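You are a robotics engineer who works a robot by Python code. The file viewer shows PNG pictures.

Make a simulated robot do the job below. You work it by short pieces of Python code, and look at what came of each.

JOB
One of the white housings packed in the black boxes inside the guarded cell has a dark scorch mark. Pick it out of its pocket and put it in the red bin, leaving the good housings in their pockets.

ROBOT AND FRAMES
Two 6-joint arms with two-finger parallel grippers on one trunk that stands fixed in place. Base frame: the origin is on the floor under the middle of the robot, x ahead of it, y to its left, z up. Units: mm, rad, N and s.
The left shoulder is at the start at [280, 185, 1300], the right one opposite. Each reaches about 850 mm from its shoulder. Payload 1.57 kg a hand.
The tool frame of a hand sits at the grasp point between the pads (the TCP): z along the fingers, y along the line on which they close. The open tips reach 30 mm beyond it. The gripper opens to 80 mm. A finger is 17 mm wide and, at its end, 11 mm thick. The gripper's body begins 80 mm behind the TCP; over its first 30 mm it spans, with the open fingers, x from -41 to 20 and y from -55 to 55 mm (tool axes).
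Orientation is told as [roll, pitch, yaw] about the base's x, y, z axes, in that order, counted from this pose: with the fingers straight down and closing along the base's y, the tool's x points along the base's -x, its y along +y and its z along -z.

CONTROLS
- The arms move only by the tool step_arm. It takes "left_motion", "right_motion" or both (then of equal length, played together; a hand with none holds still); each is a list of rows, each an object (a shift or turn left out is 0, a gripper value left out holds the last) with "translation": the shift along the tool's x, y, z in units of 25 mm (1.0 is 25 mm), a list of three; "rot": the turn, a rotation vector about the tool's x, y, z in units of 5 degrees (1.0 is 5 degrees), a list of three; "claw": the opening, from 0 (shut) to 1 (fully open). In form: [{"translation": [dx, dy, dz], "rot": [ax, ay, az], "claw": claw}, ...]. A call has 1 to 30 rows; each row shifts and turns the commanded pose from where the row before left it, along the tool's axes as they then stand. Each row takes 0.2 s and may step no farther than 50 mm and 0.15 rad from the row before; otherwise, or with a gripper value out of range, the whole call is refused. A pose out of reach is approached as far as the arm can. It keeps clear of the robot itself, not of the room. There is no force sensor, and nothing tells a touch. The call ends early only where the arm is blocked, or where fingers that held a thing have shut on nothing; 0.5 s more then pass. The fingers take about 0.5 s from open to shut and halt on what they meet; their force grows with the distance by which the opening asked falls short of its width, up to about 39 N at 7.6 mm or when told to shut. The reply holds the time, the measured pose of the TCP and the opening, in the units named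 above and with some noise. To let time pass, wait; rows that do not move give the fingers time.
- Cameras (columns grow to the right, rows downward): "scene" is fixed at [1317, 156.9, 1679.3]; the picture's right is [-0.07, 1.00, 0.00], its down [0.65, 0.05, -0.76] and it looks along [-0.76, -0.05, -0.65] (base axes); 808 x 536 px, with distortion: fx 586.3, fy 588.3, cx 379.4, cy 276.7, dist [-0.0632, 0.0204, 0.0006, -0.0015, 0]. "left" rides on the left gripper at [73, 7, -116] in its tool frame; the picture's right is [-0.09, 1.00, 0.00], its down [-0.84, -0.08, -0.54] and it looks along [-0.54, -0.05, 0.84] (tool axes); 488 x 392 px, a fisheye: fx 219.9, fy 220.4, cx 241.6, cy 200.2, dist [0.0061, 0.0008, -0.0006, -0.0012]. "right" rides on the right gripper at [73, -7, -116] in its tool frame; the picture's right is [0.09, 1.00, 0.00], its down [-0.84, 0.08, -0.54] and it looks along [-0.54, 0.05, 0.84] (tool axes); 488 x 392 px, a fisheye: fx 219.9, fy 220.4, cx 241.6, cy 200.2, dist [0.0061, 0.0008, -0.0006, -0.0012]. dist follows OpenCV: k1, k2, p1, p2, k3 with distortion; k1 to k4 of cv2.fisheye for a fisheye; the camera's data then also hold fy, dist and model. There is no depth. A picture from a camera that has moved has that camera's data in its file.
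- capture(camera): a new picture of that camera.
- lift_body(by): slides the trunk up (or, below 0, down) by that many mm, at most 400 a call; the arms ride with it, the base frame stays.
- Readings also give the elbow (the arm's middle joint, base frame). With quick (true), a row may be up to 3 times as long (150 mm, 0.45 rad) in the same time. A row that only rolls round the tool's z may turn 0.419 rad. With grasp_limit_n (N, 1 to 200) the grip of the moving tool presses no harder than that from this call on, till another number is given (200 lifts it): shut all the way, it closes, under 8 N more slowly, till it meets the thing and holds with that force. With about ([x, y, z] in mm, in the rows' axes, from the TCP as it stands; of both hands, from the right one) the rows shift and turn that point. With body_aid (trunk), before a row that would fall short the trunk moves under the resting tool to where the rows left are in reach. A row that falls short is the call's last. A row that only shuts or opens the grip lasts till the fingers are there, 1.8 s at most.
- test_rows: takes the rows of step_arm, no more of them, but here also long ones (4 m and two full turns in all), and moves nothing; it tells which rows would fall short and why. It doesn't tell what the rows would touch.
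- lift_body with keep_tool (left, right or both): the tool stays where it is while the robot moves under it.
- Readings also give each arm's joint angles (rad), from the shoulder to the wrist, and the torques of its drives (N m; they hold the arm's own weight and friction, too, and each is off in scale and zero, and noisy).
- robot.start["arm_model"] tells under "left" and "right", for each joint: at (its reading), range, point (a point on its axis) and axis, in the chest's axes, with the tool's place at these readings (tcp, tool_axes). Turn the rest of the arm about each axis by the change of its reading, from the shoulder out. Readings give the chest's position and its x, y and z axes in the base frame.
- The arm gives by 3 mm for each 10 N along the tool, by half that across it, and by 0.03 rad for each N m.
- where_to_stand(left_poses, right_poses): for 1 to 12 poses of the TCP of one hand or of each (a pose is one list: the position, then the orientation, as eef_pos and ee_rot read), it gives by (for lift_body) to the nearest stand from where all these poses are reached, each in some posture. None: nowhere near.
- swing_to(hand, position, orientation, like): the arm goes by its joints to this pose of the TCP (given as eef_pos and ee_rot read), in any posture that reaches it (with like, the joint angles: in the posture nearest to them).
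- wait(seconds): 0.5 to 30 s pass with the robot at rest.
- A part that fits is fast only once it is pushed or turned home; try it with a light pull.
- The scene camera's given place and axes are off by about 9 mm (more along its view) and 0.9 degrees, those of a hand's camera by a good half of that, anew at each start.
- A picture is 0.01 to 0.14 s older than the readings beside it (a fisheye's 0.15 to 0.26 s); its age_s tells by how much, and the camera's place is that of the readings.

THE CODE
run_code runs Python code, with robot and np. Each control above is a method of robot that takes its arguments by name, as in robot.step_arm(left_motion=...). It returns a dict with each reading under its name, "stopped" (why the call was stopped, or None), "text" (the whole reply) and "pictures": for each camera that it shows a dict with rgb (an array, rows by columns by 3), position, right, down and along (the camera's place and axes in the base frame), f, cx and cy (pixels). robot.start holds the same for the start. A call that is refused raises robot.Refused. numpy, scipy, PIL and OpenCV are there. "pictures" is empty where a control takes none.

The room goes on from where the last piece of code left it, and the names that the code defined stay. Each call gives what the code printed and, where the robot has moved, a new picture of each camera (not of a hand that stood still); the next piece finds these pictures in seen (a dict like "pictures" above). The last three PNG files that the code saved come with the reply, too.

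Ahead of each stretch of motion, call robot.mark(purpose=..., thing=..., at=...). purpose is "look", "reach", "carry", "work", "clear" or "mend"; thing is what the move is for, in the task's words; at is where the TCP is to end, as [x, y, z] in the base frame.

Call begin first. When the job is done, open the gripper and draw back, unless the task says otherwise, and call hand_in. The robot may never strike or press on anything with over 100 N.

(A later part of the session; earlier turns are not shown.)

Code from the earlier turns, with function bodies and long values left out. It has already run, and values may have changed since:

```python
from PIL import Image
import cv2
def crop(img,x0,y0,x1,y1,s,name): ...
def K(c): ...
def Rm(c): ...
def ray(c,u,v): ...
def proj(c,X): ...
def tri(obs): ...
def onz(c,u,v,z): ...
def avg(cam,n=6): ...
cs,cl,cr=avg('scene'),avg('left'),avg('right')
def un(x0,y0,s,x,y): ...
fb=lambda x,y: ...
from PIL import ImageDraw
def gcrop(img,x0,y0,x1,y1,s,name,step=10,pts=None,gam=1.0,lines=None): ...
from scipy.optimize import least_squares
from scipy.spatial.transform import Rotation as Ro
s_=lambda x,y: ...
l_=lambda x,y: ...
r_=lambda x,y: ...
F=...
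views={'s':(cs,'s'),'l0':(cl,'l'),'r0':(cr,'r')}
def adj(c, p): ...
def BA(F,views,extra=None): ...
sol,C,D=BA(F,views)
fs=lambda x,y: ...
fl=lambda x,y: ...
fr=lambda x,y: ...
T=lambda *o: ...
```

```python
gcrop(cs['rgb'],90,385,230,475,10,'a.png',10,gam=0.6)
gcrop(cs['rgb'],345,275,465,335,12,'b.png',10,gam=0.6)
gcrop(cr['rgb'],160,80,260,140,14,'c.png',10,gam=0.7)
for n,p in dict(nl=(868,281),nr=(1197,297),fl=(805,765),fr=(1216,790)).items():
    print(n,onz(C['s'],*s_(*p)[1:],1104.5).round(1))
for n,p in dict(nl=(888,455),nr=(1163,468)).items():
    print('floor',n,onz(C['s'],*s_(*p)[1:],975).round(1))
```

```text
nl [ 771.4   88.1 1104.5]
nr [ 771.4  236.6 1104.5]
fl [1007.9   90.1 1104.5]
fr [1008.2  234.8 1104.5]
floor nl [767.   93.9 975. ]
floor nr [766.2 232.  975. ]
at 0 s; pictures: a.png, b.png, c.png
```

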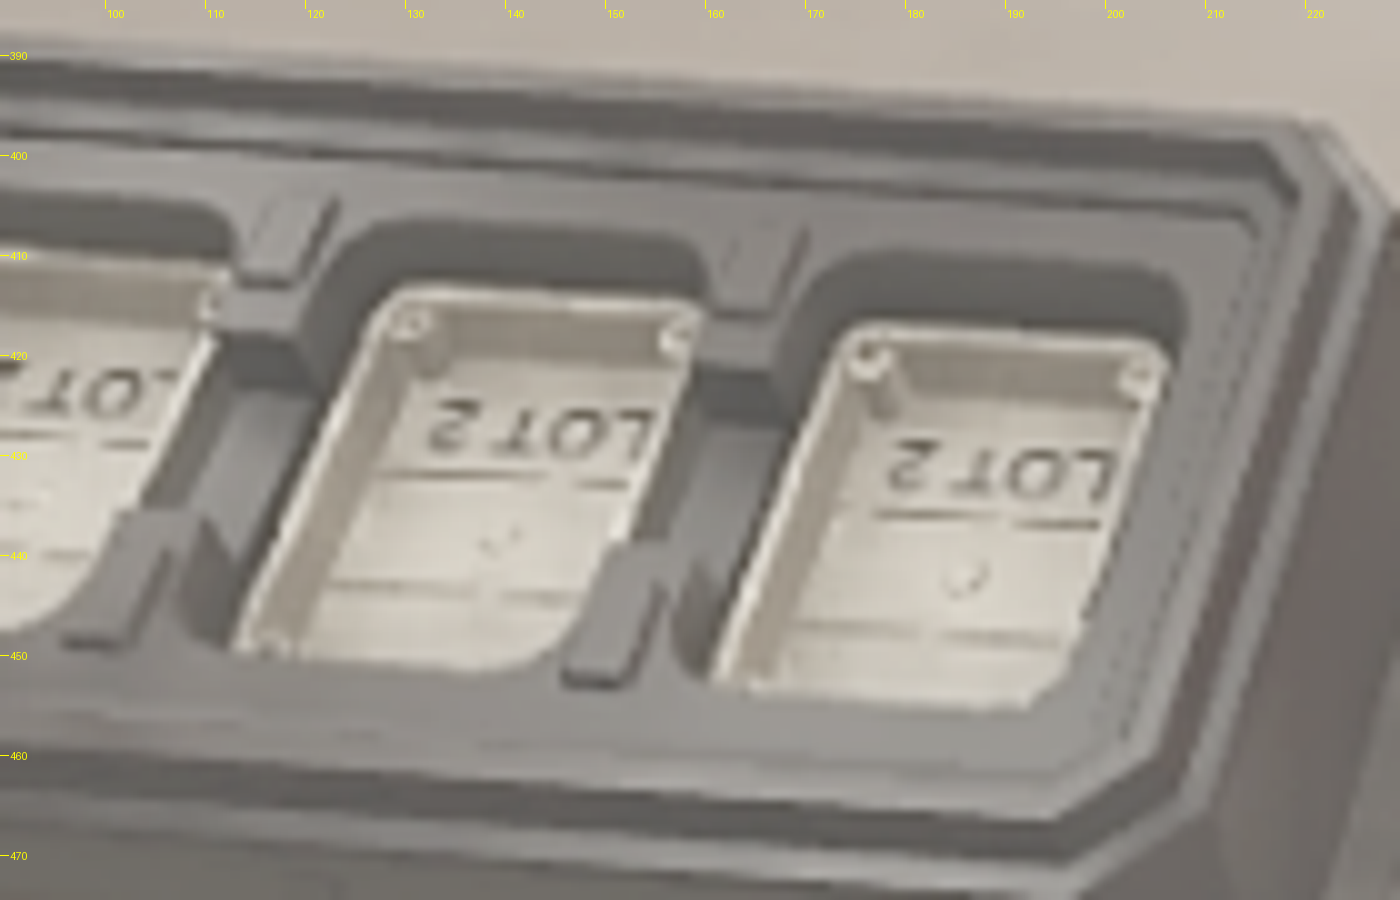

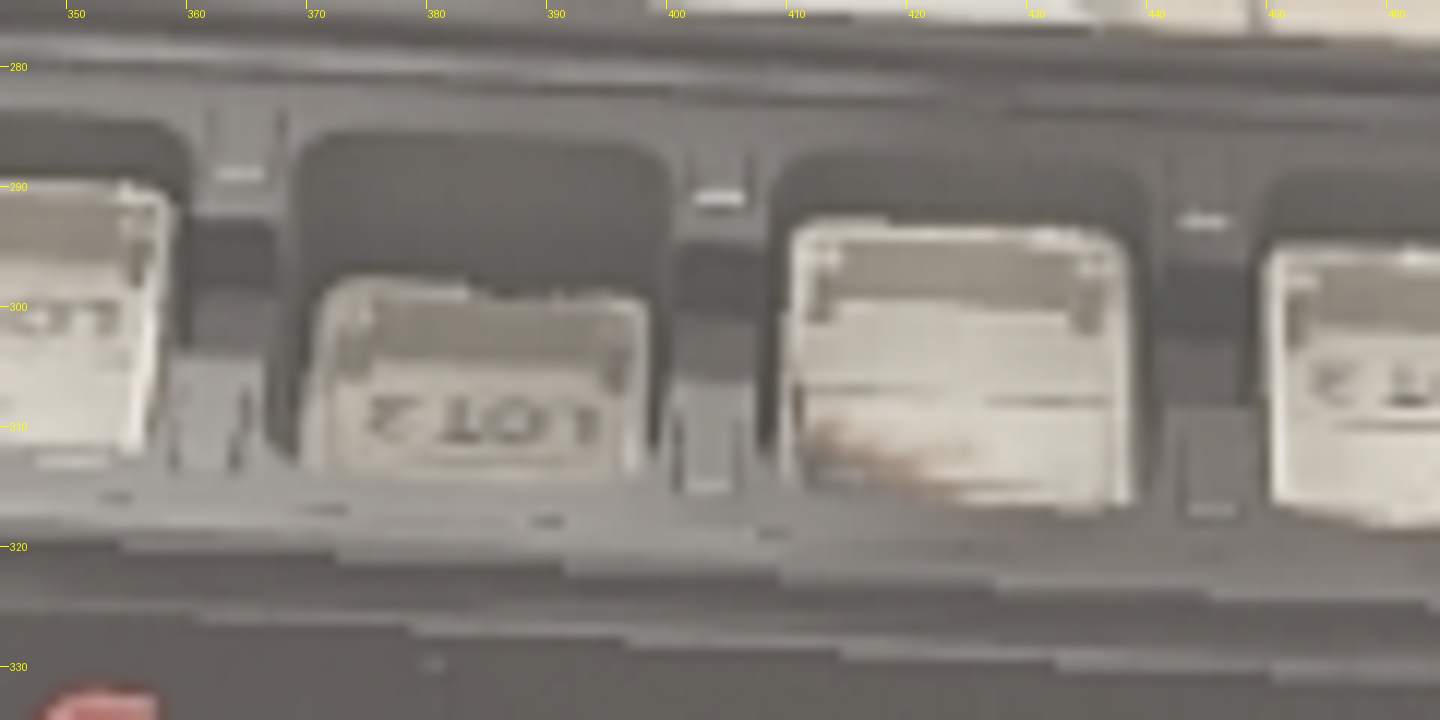

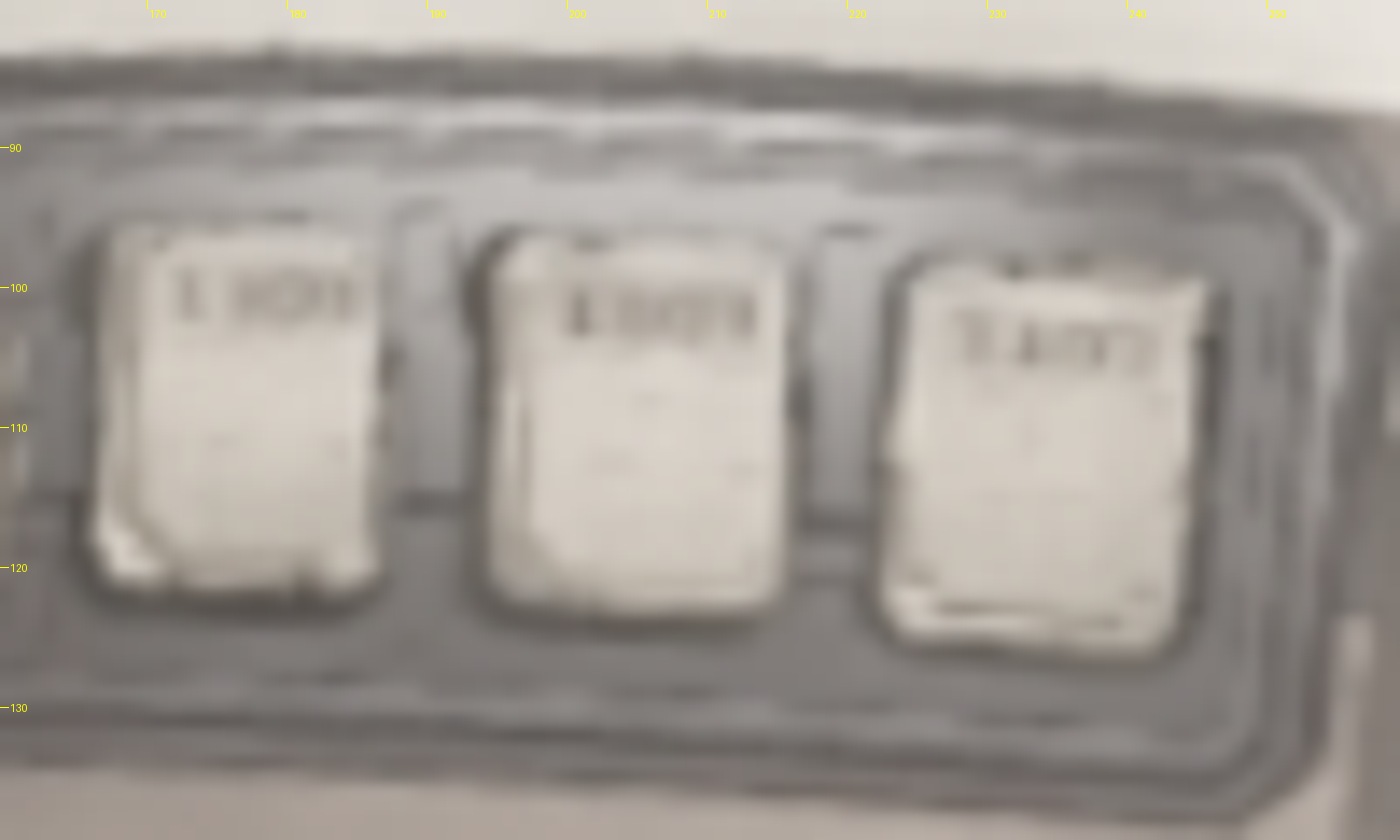

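```python
gcrop(cs['rgb'],480,0,610,120,9,'a.png',10,gam=0.7,pts=proj(C['s'],[[512.9,328.7+s*w,1353.1-30] for s in(-1,1) for w in (40,51)]))
gcrop(cs['rgb'],135,0,265,110,9,'b.png',10,gam=0.7,pts=proj(C['s'],[[613.8,-98.4+s*w,1407.5-30] for s in(-1,1) for w in (40,51)]))
gcrop(cl['rgb'],130,130,370,270,6,'c.png',10,gam=0.7,pts=proj(C['l0'],[[512.9+dx,328.7+s*w,1353.1-30] for s in(-1,1) for w in (40,51) for dx in (-8.5,8.5)]))
print(robot.where_to_stand(left_poses=[[625,194,1150,0,0,0],[625,194,1036,0,0,0],[850,162,1180,0,0,0],[850,162,1010,0,0,0]])['text'])
```

```text
by: 0.0
at 0 s; pictures: scene, a.png, b.png, c.png
```

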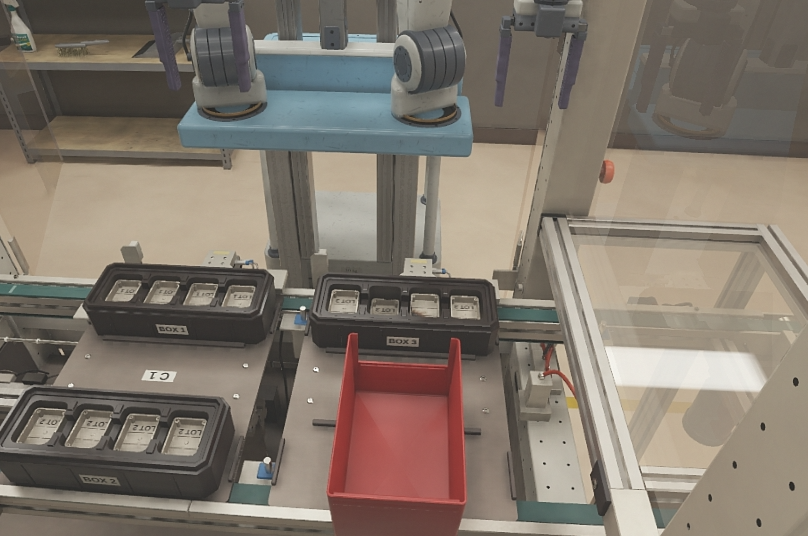

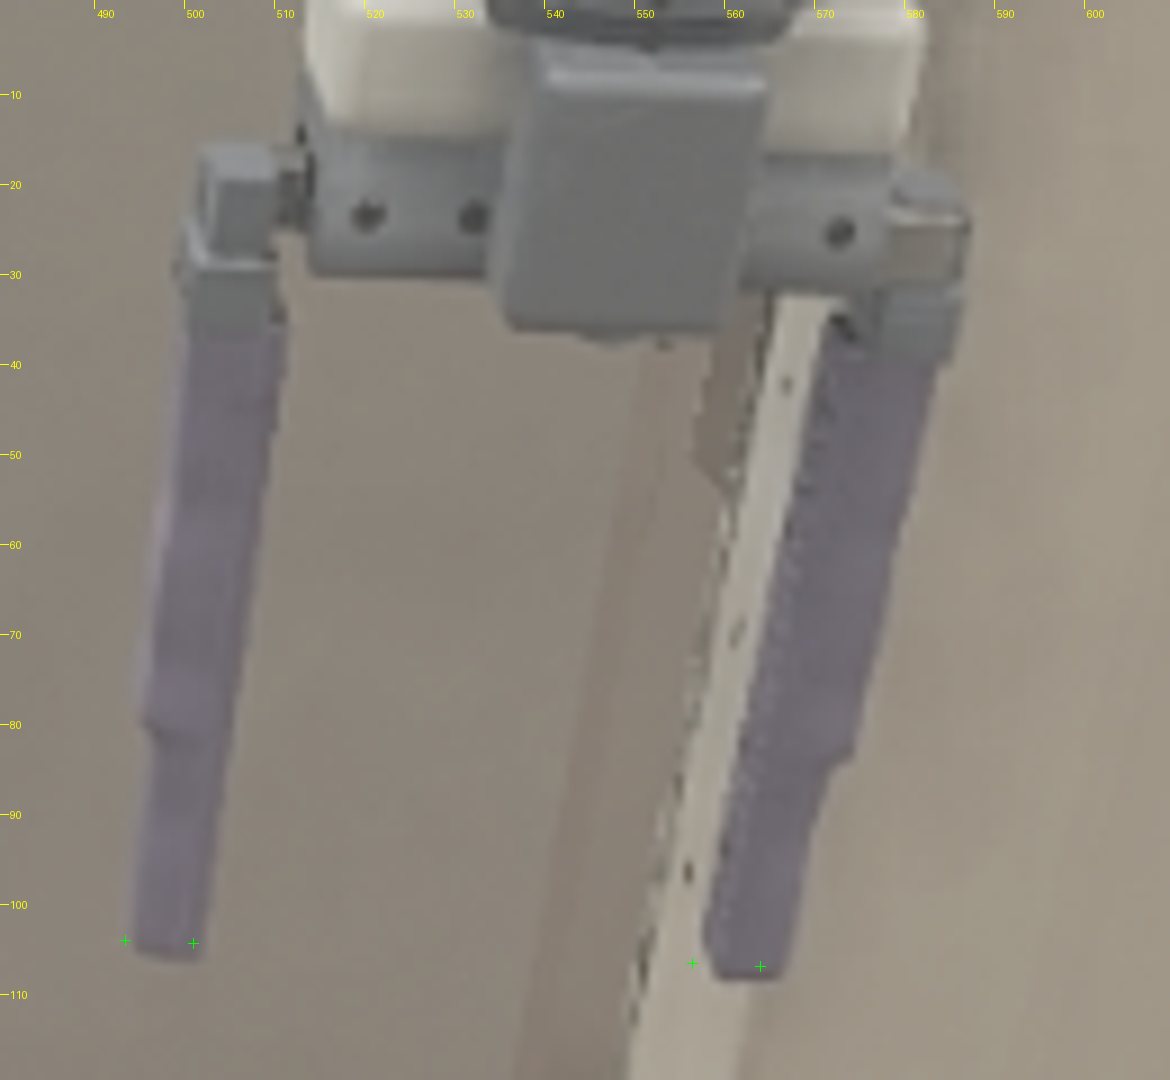

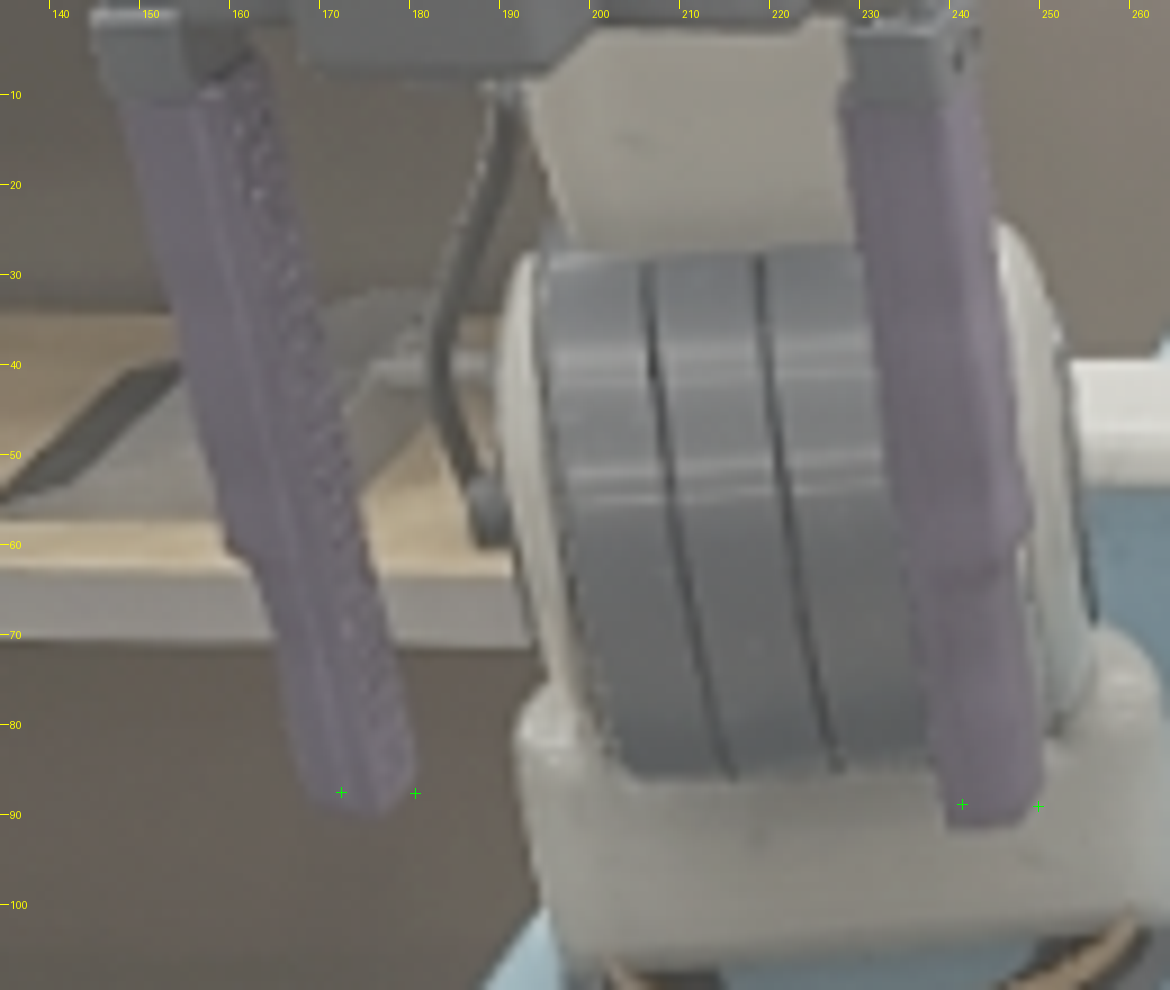

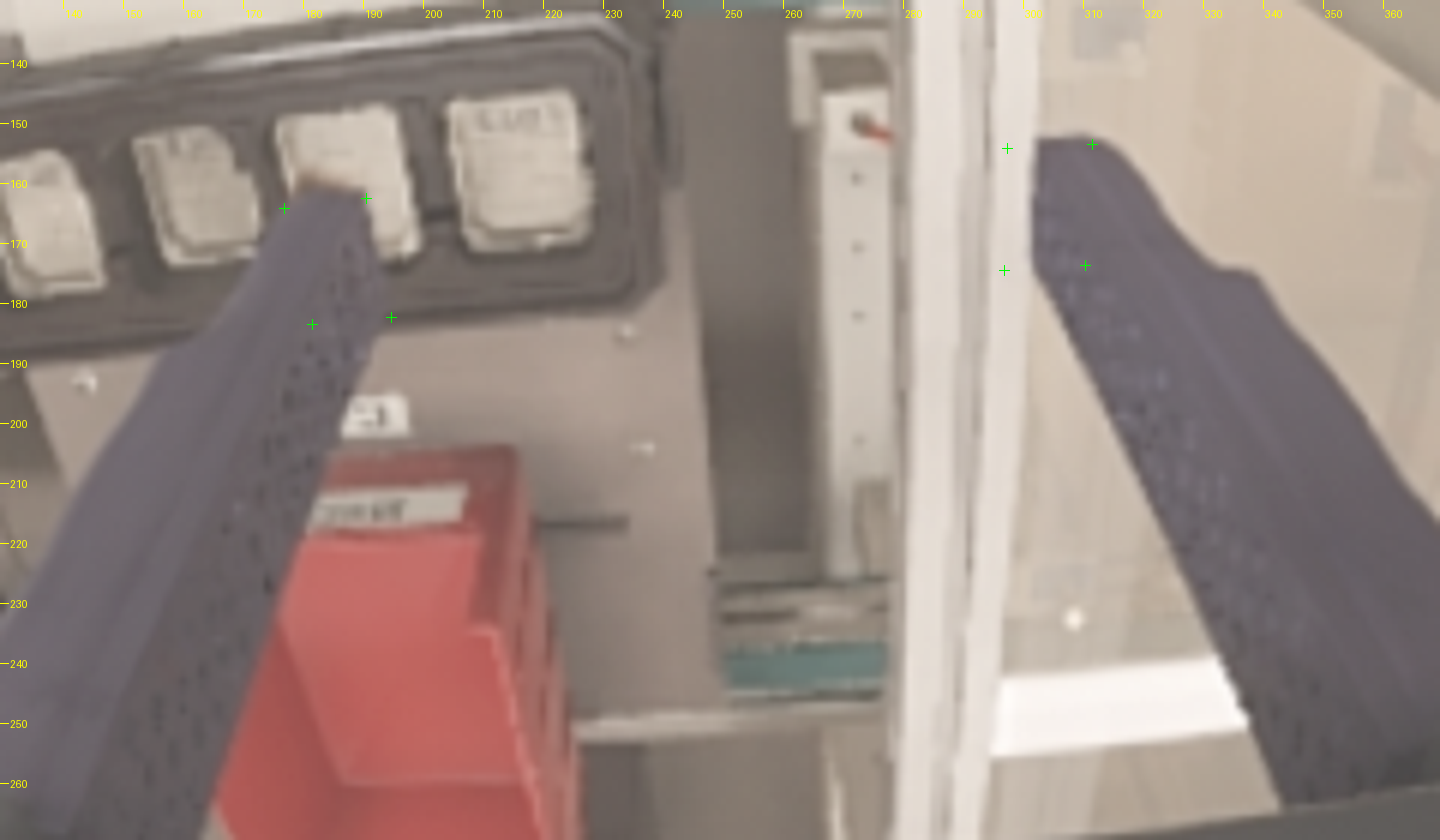

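```python
R0=np.diag([-1.,1,-1])
def Rtool(rpy): return Ro.from_euler('xyz',rpy).as_matrix()@R0
def rows_from(p0,r0,Ps,Rs=None,claws=None):
    rows=[];p=np.array(p0,float);Rc=Rtool(r0)
    for i,q in enumerate(Ps):
        Rn=Rc if Rs is None else Rtool(Rs[i])
        row={'translation':(Rc.T@(np.array(q)-p)/25).tolist(),'rot':(np.degrees(Ro.from_matrix(Rc.T@Rn).as_rotvec())/5).tolist()}
        if claws is not None: row['claw']=float(claws[i])
        rows.append(row);p=np.array(q,float);Rc=Rn
    return rows
def ease(n): t=np.arange(1,n+1)/n; return t*t*(3-2*t)
def bez(ctrl,n):
    from math import comb
    ctrl=np.array(ctrl,float);m=len(ctrl)-1;t=np.linspace(0,1,400)
    B=sum(comb(m,i)*(t**i*(1-t)**(m-i))[:,None]*ctrl[i] for i in range(m+1))
    s=np.r_[0,np.cumsum(np.linalg.norm(np.diff(B,axis=0),axis=1))]
    return np.array([np.interp(ease(n)*s[-1],s,B[:,k]) for k in range(3)]).T
def show(r):
    for k in ['stopped','time','left_eef_pos','left_ee_rot','left_finger_gap','left_joint angles','left_joint torques','left_elbow','chest position']: print(k,r.get(k))
p0=np.array(robot.start['left_eef_pos'])
n=14
Ps=bez([p0,[590,230,1320],[625,194,1230],[625,194,1115]],n)
rows=rows_from(p0,[0,0,0],Ps,None,1+(0.68-1)*ease(n))
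t=robot.test_rows(left_motion=rows);print(t['text'])
```

```text
every row is in reach
at 0 s; pictures: scene
```

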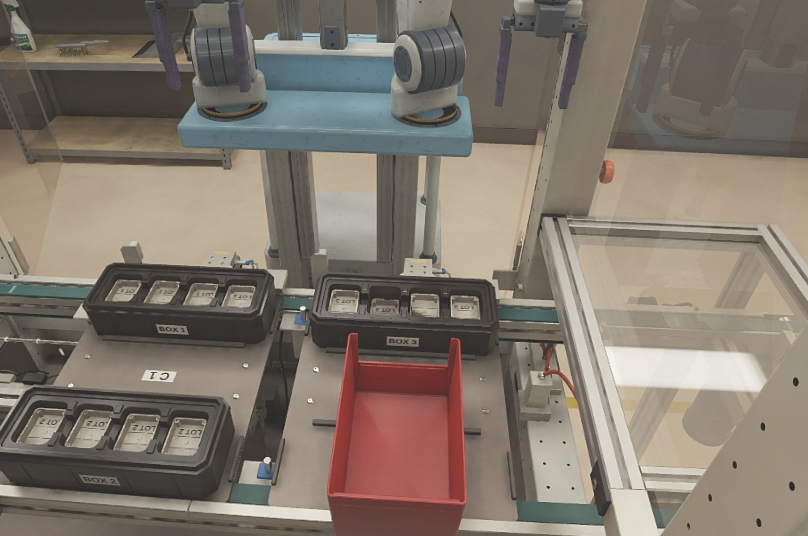

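```python
robot.mark(purpose="reach",thing="scorched white housing",at=[625,194,1115])
r=robot.step_arm(left_motion=rows);show(r)
l1=avg('left');s1=avg('scene');r1=r
gcrop(l1['rgb'],150,60,330,190,8,'a.png',10,gam=0.7)
gcrop(s1['rgb'],360,180,500,330,7,'b.png',10,gam=0.7)
```

```text
stopped None
time 3.2
left_eef_pos [625.2, 193.9, 1116.2]
left_ee_rot [-0.003, -0.002, 0.0]
left_finger_gap 54.1
left_joint angles [0.028, 0.449, 0.0, 2.197, 0.007, 0.494, -0.033]
left_joint torques [0.27, -12.98, 0.52, -2.43, 0.06, -0.11, -0.01]
left_elbow [455.6, 190.0, 1581.9]
chest position [280.1, 0.5, 1300.0]
at 3 s; pictures: scene, left, a.png, b.png
```

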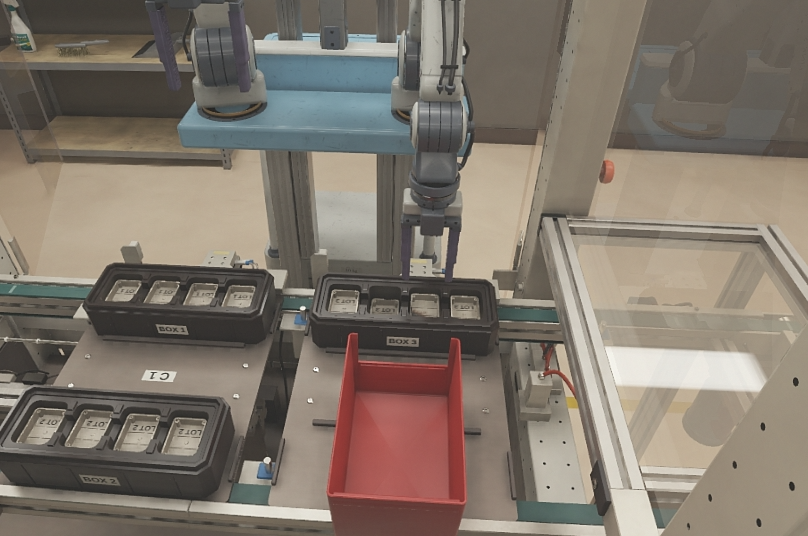

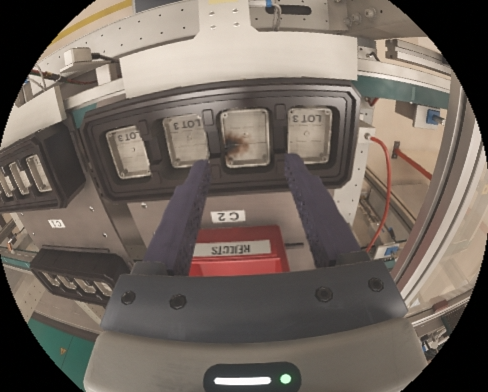

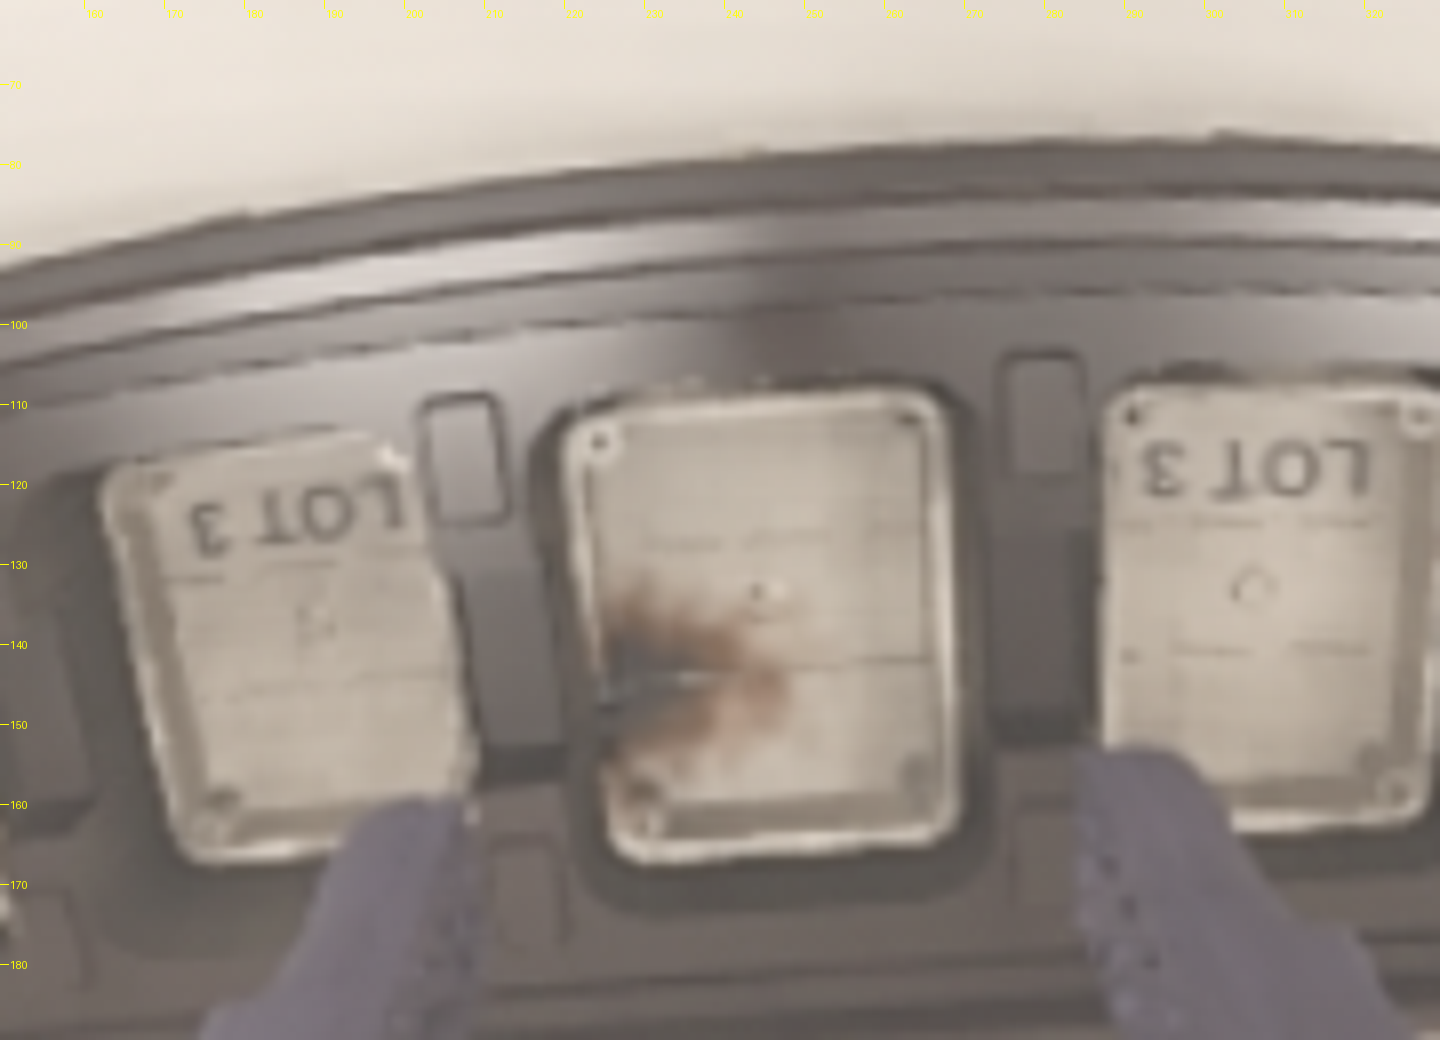

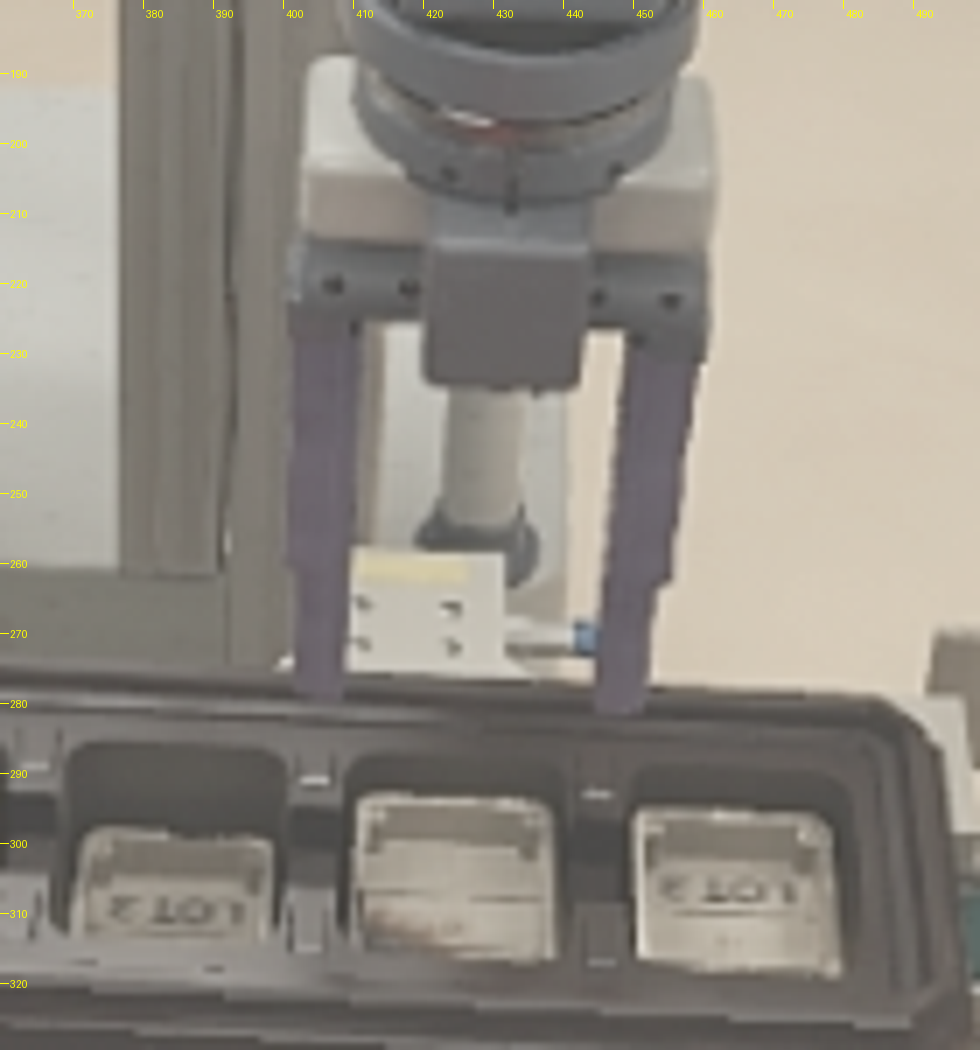

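```python
gcrop(l1['rgb'],0,0,488,300,3.2,'a.png',20,gam=0.8)
gcrop(l1['rgb'],185,95,305,185,13,'b.png',10,gam=0.7)
gcrop(s1['rgb'],385,250,485,325,14,'c.png',10,gam=0.6)
```

```text
at 3 s; pictures: a.png, b.png, c.png
```

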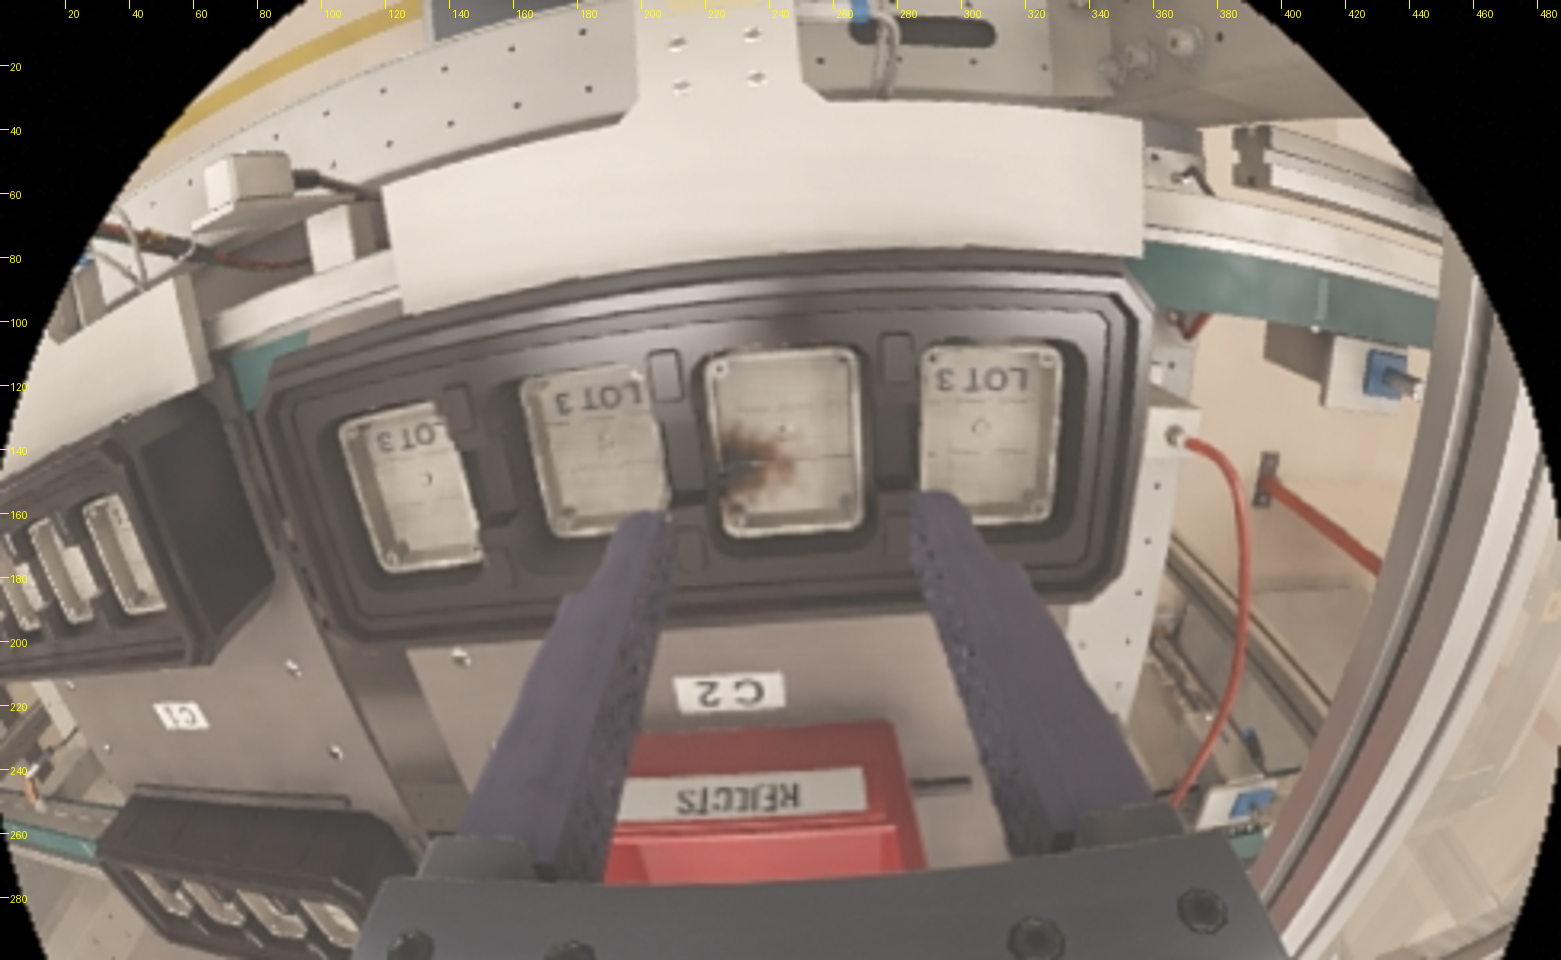

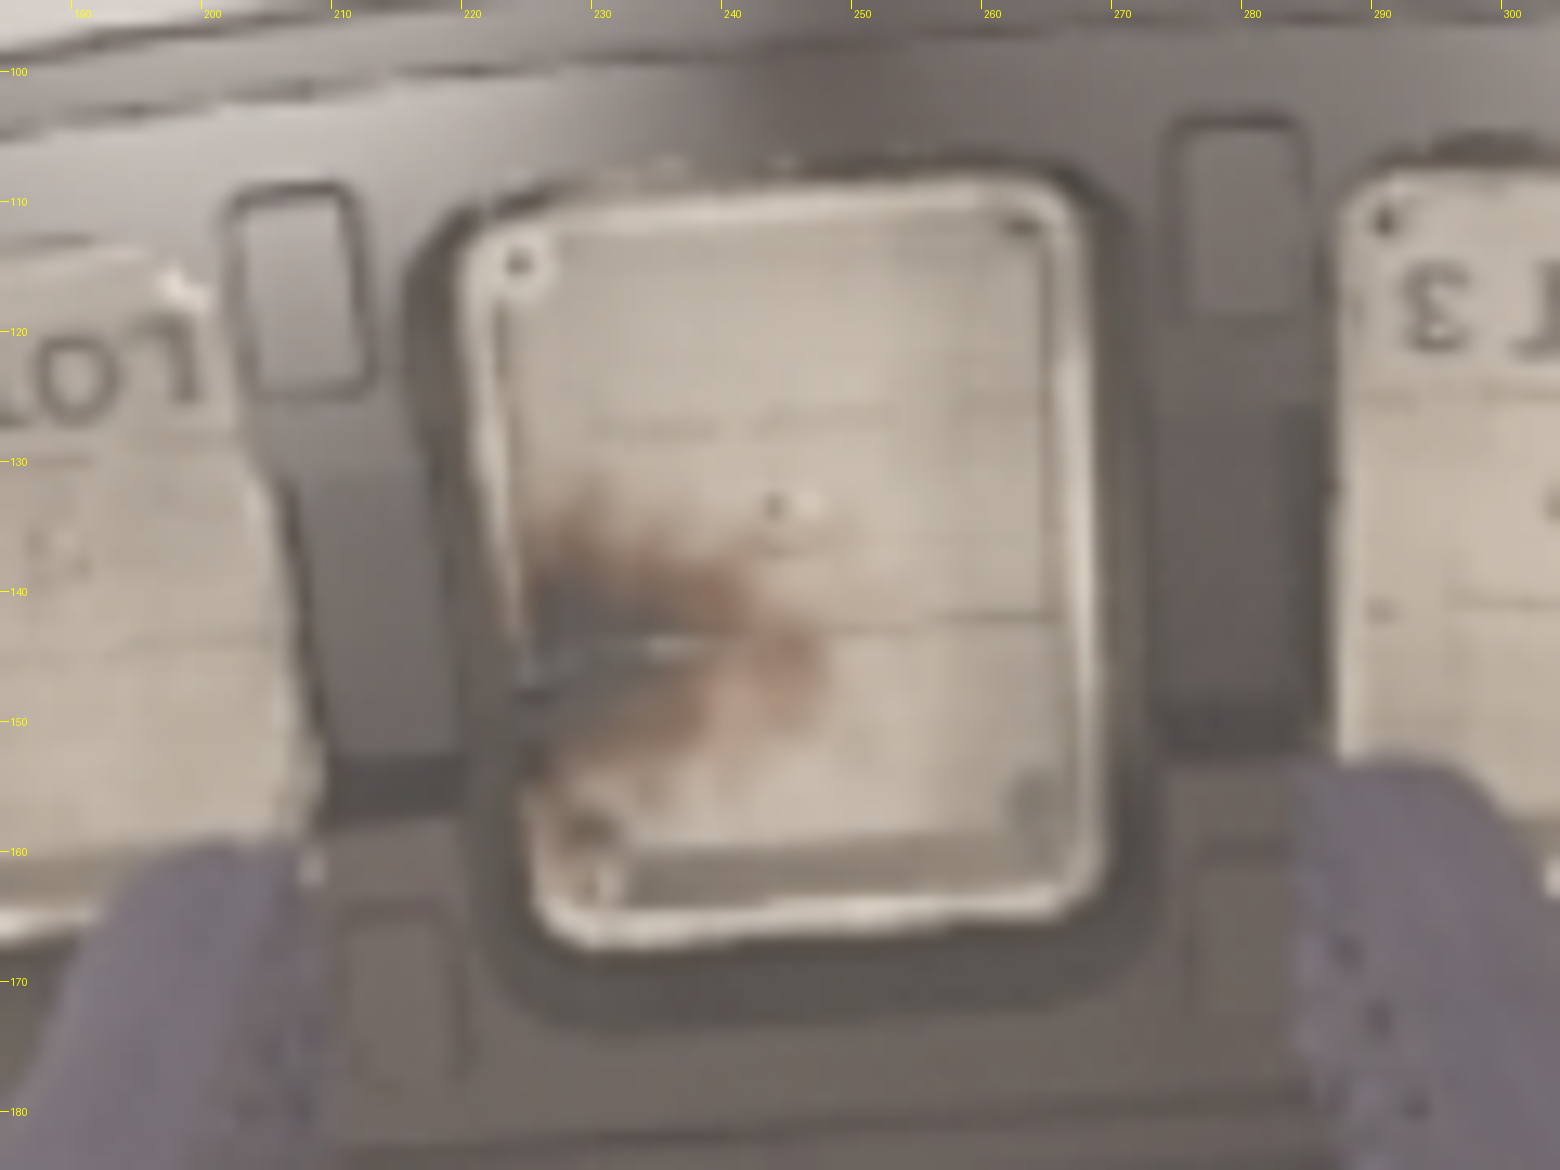

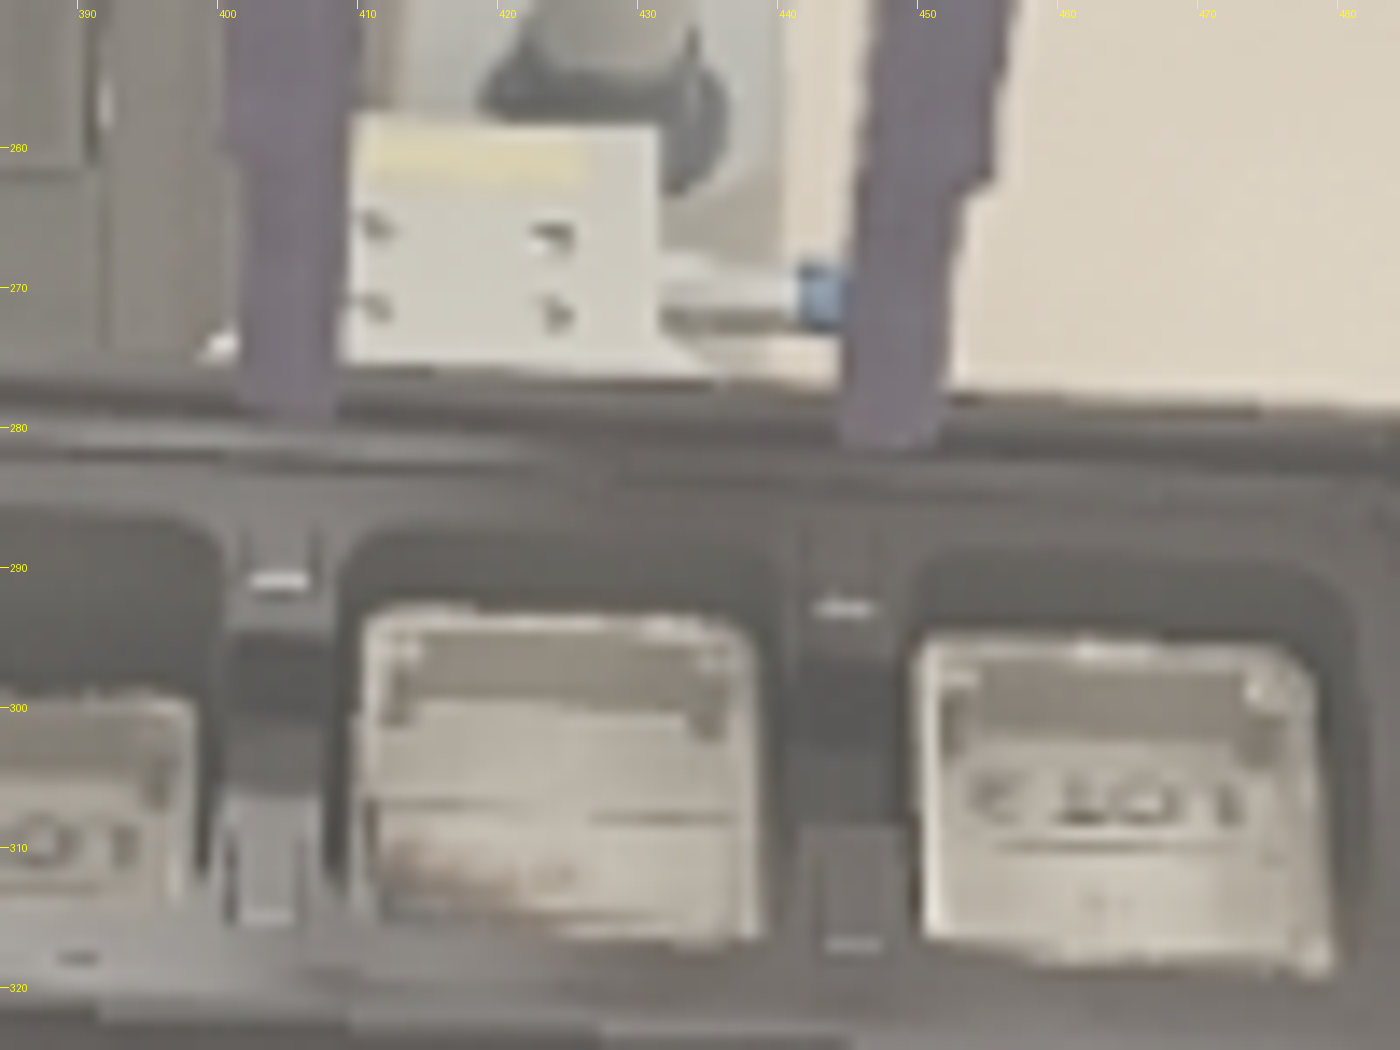

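```python
a_=lambda x,y:('l1',)+un(0,0,3.2,x,y)
b_=lambda x,y:('l1',)+un(185,95,13,x,y)
c_=lambda x,y:('s',)+un(385,250,14,x,y)
views['l1']=(l1,'l')
F2={k:list(v) for k,v in F.items()}
for k,p in dict(c1a=(70,684),c1b=(107,748),c1c=(293,667),c1d=(336,752),c2a=(460,656),C1=(181,716),barR=(971,781),pl1=(176,277)).items(): F2[k].append(a_(*p))
F2['p1']=[c_(375,228),a_(677,43),l_(753,156)]
F2['p2']=[c_(552,238),a_(753,34),l_(804,147)]
F2['p3']=[c_(372,308),a_(682,87),l_(758,189)]
F2['p4']=[c_(553,316),a_(756,78),l_(810,181)]
F2['pl2']=[a_(382,187),l_(551,256),r_(966,227)]
F2['pl3']=[a_(1143,121),l_(1114,167),r_(1400,353)]
F2['pl4']=[a_(1143,257),l_(1119,279)]
F2['pl5']=[a_(404,315),l_(574,353),r_(951,326)]
F2['C2']=[a_(730,692),r_(1035,693)]
F2['boss1']=[b_(518,263),c_(403,650)]
F2['boss2']=[b_(1020,228),c_(716,662)]
F2['boss4']=[b_(1385,220),c_(958,678)]
F2['gate']=[b_(793,515),c_(553,878)]
F2['deckL']=[b_(392,825),c_(272,797)]
F2['deckR']=[b_(1230,760),c_(852,826)]
F2['pipL']=[b_(310,395),c_(279,580)]
tips=[]
pL0=np.array([512.9,328.7,1353.4]);pR0=np.array([613.7,-98.0,1407.7]);pL1=np.array(r1['left_eef_pos'])
tips+=[('s',pL0,[0,0,0],[7,-45.3,-30],un(480,0,9,167,958)),('s',pL0,[0,0,0],[7,45.3,-30],un(480,0,9,748,980))]
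tips+=[('s',pR0,[0,0,0],[7,-45.3,-30],un(135,0,9,350,812)),('s',pR0,[0,0,0],[7,45.3,-30],un(135,0,9,985,828))]
tips+=[('s',pL1,r1['left_ee_rot'],[7,-32.4,-30],c_(290,425)[1:]),('s',pL1,r1['left_ee_rot'],[7,32.4,-30],c_(888,447)[1:])]
tips+=[('l1',pL1,r1['left_ee_rot'],[-7.5,-27.1,-29.5],b_(295,838)[1:]),('l1',pL1,r1['left_ee_rot'],[-7.5,27.1,-29.5],b_(1292,762)[1:])]
def extra(C,D,x):
    r=[]
    for v,p,rot,o,uv in tips:
        r+=list((proj(C[v],p+Ro.from_euler('xyz',rot).apply(o))[0]-uv)/np.array([.5,.8 if v=='s' else 1.3]))
    return r
sol,C,D=BA(F2,views,extra)
for n in D: print(n,D[n].round(1),[ (proj(C[v],D[n])[0]-[a,b]).round(1).tolist() for v,a,b in F2[n]])
print(np.round(extra(C,D,None),1))
```

```text
cost 54.74194652056413 230
s [0.05 0.4  0.02] [ 6.9 -0.5 -1.1]
l [-0.41  0.42 -0.31] [-5.2  9.  -1.8]
r [ 0.18 -0.26 -0.05] [ 2.2 -5.   2.6]
c1a [ 724.9 -344.8  972.2] [[0.2, 0.0], [0.1, 0.2], [-0.3, -0.4], [-0.1, 0.4]]
c1b [ 785.1 -345.   972.3] [[0.1, 0.0], [0.1, 0.4], [-0.2, -0.1], [-0.1, 0.0]]
c1c [724.7 -85.1 972.4] [[-0.1, -0.1], [0.2, -0.4], [0.2, 0.4], [-0.2, -0.0]]
c1d [785.6 -84.4 973.1] [[0.0, 0.1], [0.0, -0.2], [-0.0, 0.2], [-0.1, -0.1]]
c2a [725.4  27.2 973.1] [[0.0, 0.0], [-0.0, -0.6], [-0.1, 0.5], [-0.0, -0.0]]
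c2b [784.6  27.5 972.4] [[0.1, -0.1], [-0.1, 0.1]]
c2c [725.  287.7 972.9] [[-0.1, 0.1], [0.1, -0.0], [0.1, -0.1]]
c2d [786.4 287.9 973.4] [[0.1, 0.2], [-0.3, 0.3], [0.2, -1.0]]
C1 [ 755.4 -214.1  972.9] [[-0.1, 0.1], [0.1, 0.0], [0.2, -0.1], [-0.2, 0.0]]
y1 [ 472.2 -188.7  993.2] [[-0.1, -0.2], [0.3, -0.1], [-0.1, 0.1]]
y2 [472.5 183.2 994.5] [[0.1, -0.1], [0.1, 0.2], [-0.2, -0.2]]
b1 [ 475.1 -139.2  976.5] [[-1.1, -0.2], [0.5, -0.1], [0.7, -0.0]]
b2 [475.1 231.2 976.3] [[0.3, -0.2], [-0.0, 0.1], [-0.5, -0.0]]
pin [603.7 -12.2 986.5] [[0.1, -0.0], [-0.2, 0.0]]
barR [824.6 277.7 977.1] [[0.1, 0.0], [-0.0, -0.5], [-0.1, 0.2]]
barL [824.8  37.8 976.3] [[0.0, -0.0], [-0.0, 0.0]]
pl1 [513.8 -54.6 991.3] [[0.4, 0.7], [-1.0, -0.0], [0.2, -0.0], [-0.2, -0.1]]
p1 [487.7 170.4 994.2] [[-0.1, -0.0], [0.1, -0.0], [-0.0, 0.0]]
p2 [487.6 194.4 993.9] [[0.3, -0.0], [-0.2, 0.1], [0.1, -0.1]]
p3 [503.7 170.4 993.8] [[-0.1, 0.0], [-0.0, -0.2], [0.3, 0.2]]
p4 [503.5 194.2 993.8] [[0.0, 0.0], [0.0, -0.0], [-0.1, 0.1]]
pl2 [514.3  60.4 994.3] [[-0.0, 0.1], [0.1, -0.1], [0.1, -0.1]]
pl3 [513.5 327.2 992.2] [[-0.2, -0.0], [0.1, -0.1], [0.3, 0.3]]
pl4 [564.5 325.3 995.6] [[-0.1, -0.2], [0.1, 0.3]]
pl5 [563.8  60.5 995.4] [[-0.1, 0.0], [0.1, -0.1], [0.0, 0.0]]
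C2 [755.6 157.8 974.4] [[0.0, 0.1], [-0.1, -0.2]]
boss1 [ 598.   175.3 1021. ] [[0.1, -0.0], [-0.2, -0.0]]
boss2 [ 598.2  212.9 1021.6] [[-0.1, 0.0], [0.1, -0.0]]
boss4 [ 598.8  241.  1021.3] [[0.1, -0.0], [-0.2, 0.0]]
gate [ 623.4  194.2 1009.2] [[0.0, -0.0], [-0.1, -0.0]]
deckL [ 638.   161.6 1033.9] [[-0.2, 0.0], [0.3, 0.1]]
deckR [ 637.9  226.4 1033.7] [[0.2, -0.0], [-0.4, 0.0]]
pipL [ 603.3  160.6 1035.9] [[-0.0, 0.0], [0.0, 0.0]]
[ 0.9 -0.  -1.1  0.3  1.1 -0.5 -0.8 -0.8  0.3 -0.7 -1.1 -0.1  5.   0.2
 -2.4  0.5]
at 3 s; pictures: none, as the robot has not moved
```

```python
def onx(c,u,v,x):
    o,d=ray(c,u,v); return o+d*(x-o[0])/d[0]
print('notch floor far L',onx(C['l1'],*b_(390,757)[1:],638).round(1),'R',onx(C['l1'],*b_(1230,700)[1:],638).round(1))
nn=onz(C['l1'],*b_(360,472)[1:],1033.9);print('notch near top',nn.round(1),onz(C['s'],*c_(278,632)[1:],1033.9).round(1))
print('notch floor near',onx(C['s'],*c_(276,722)[1:],nn[0]).round(1),onx(C['s'],*c_(848,750)[1:],nn[0]).round(1))
for n,p in dict(near1=(600,200),near2=(950,178),far1=(650,950),far2=(1020,920),L1=(462,320),L2=(490,560),L3=(527,860),R1=(1088,260),R2=(1100,560),R3=(1108,820),Li=(497,320),Ri=(1068,560),fari=(800,900)).items():
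    print(n,onz(C['l1'],*b_(*p)[1:],1022).round(1))
fi=onz(C['l1'],*b_(800,900)[1:],1022)
print('floor far',onx(C['l1'],*b_(800,842)[1:],fi[0]).round(1))
print('rim near',tri([(C['l1'],)+b_(770,205)[1:],(C['s'],)+c_(560,622)[1:]]))
# ortho view
def ortho(c,img,x0,x1,y0,y1,z,s,name,gam=0.7,rects=()):
    xs=np.arange(x0,x1,1/s);ys=np.arange(y0,y1,1/s);Y,X=np.meshgrid(ys,xs)
    uv=proj(c,np.c_[X.ravel(),Y.ravel(),np.full(X.size,z)]).astype(np.float32)
    o=cv2.remap((255*(img/255.)**gam).astype(np.uint8),uv[:,0].reshape(X.shape),uv[:,1].reshape(X.shape),cv2.INTER_CUBIC)
    im=Image.fromarray(o);d=ImageDraw.Draw(im)
    for x in range(x0,x1,10): d.line([0,(x-x0)*s,10,(x-x0)*s],fill=(255,255,0));d.text((12,(x-x0)*s-5),str(x),fill=(255,255,0))
    for y in range(y0,y1,10): d.line([(y-y0)*s,0,(y-y0)*s,10],fill=(255,255,0));d.text(((y-y0)*s+2,10),str(y),fill=(255,255,0))
    for a,b,e,f in rects: d.rectangle([(e-y0)*s,(a-x0)*s,(f-y0)*s,(b-x0)*s],outline=(0,255,0))
    im.save(name)
ortho(C['l1'],l1['rgb'],570,680,130,260,1022,10,'a.png',rects=[(615,632,176,187),(615,632,201,212)])
```

```text
notch floor far L [ 638.  160. 1019.] R [ 638.   228.2 1020.4]
notch near top [ 609.9  163.2 1033.9] [ 610.1  160.8 1033.9]
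notch floor near [ 609.9  161.  1019.4] [ 609.9  228.3 1019.4]
near1 [ 593.6  181.9 1022. ]
near2 [ 594.   207.9 1022. ]
far1 [ 655.9  179.6 1022. ]
far2 [ 655.6  210.3 1022. ]
L1 [ 601.8  170.6 1022. ]
L2 [ 621.2  170.5 1022. ]
L3 [ 646.9  170.4 1022. ]
R1 [ 601.   217.9 1022. ]
R2 [ 625.   217.9 1022. ]
R3 [ 647.2  217.8 1022. ]
Li [ 602.1  173.2 1022. ]
Ri [ 624.9  215.4 1022. ]
fari [ 652.4  192.3 1022. ]
floor far [ 652.4  192.5 1009.7]
rim near (array([ 594.8,  194.3, 1023.7]), [0.2, 0.2])
at 3 s; pictures: a.png
```

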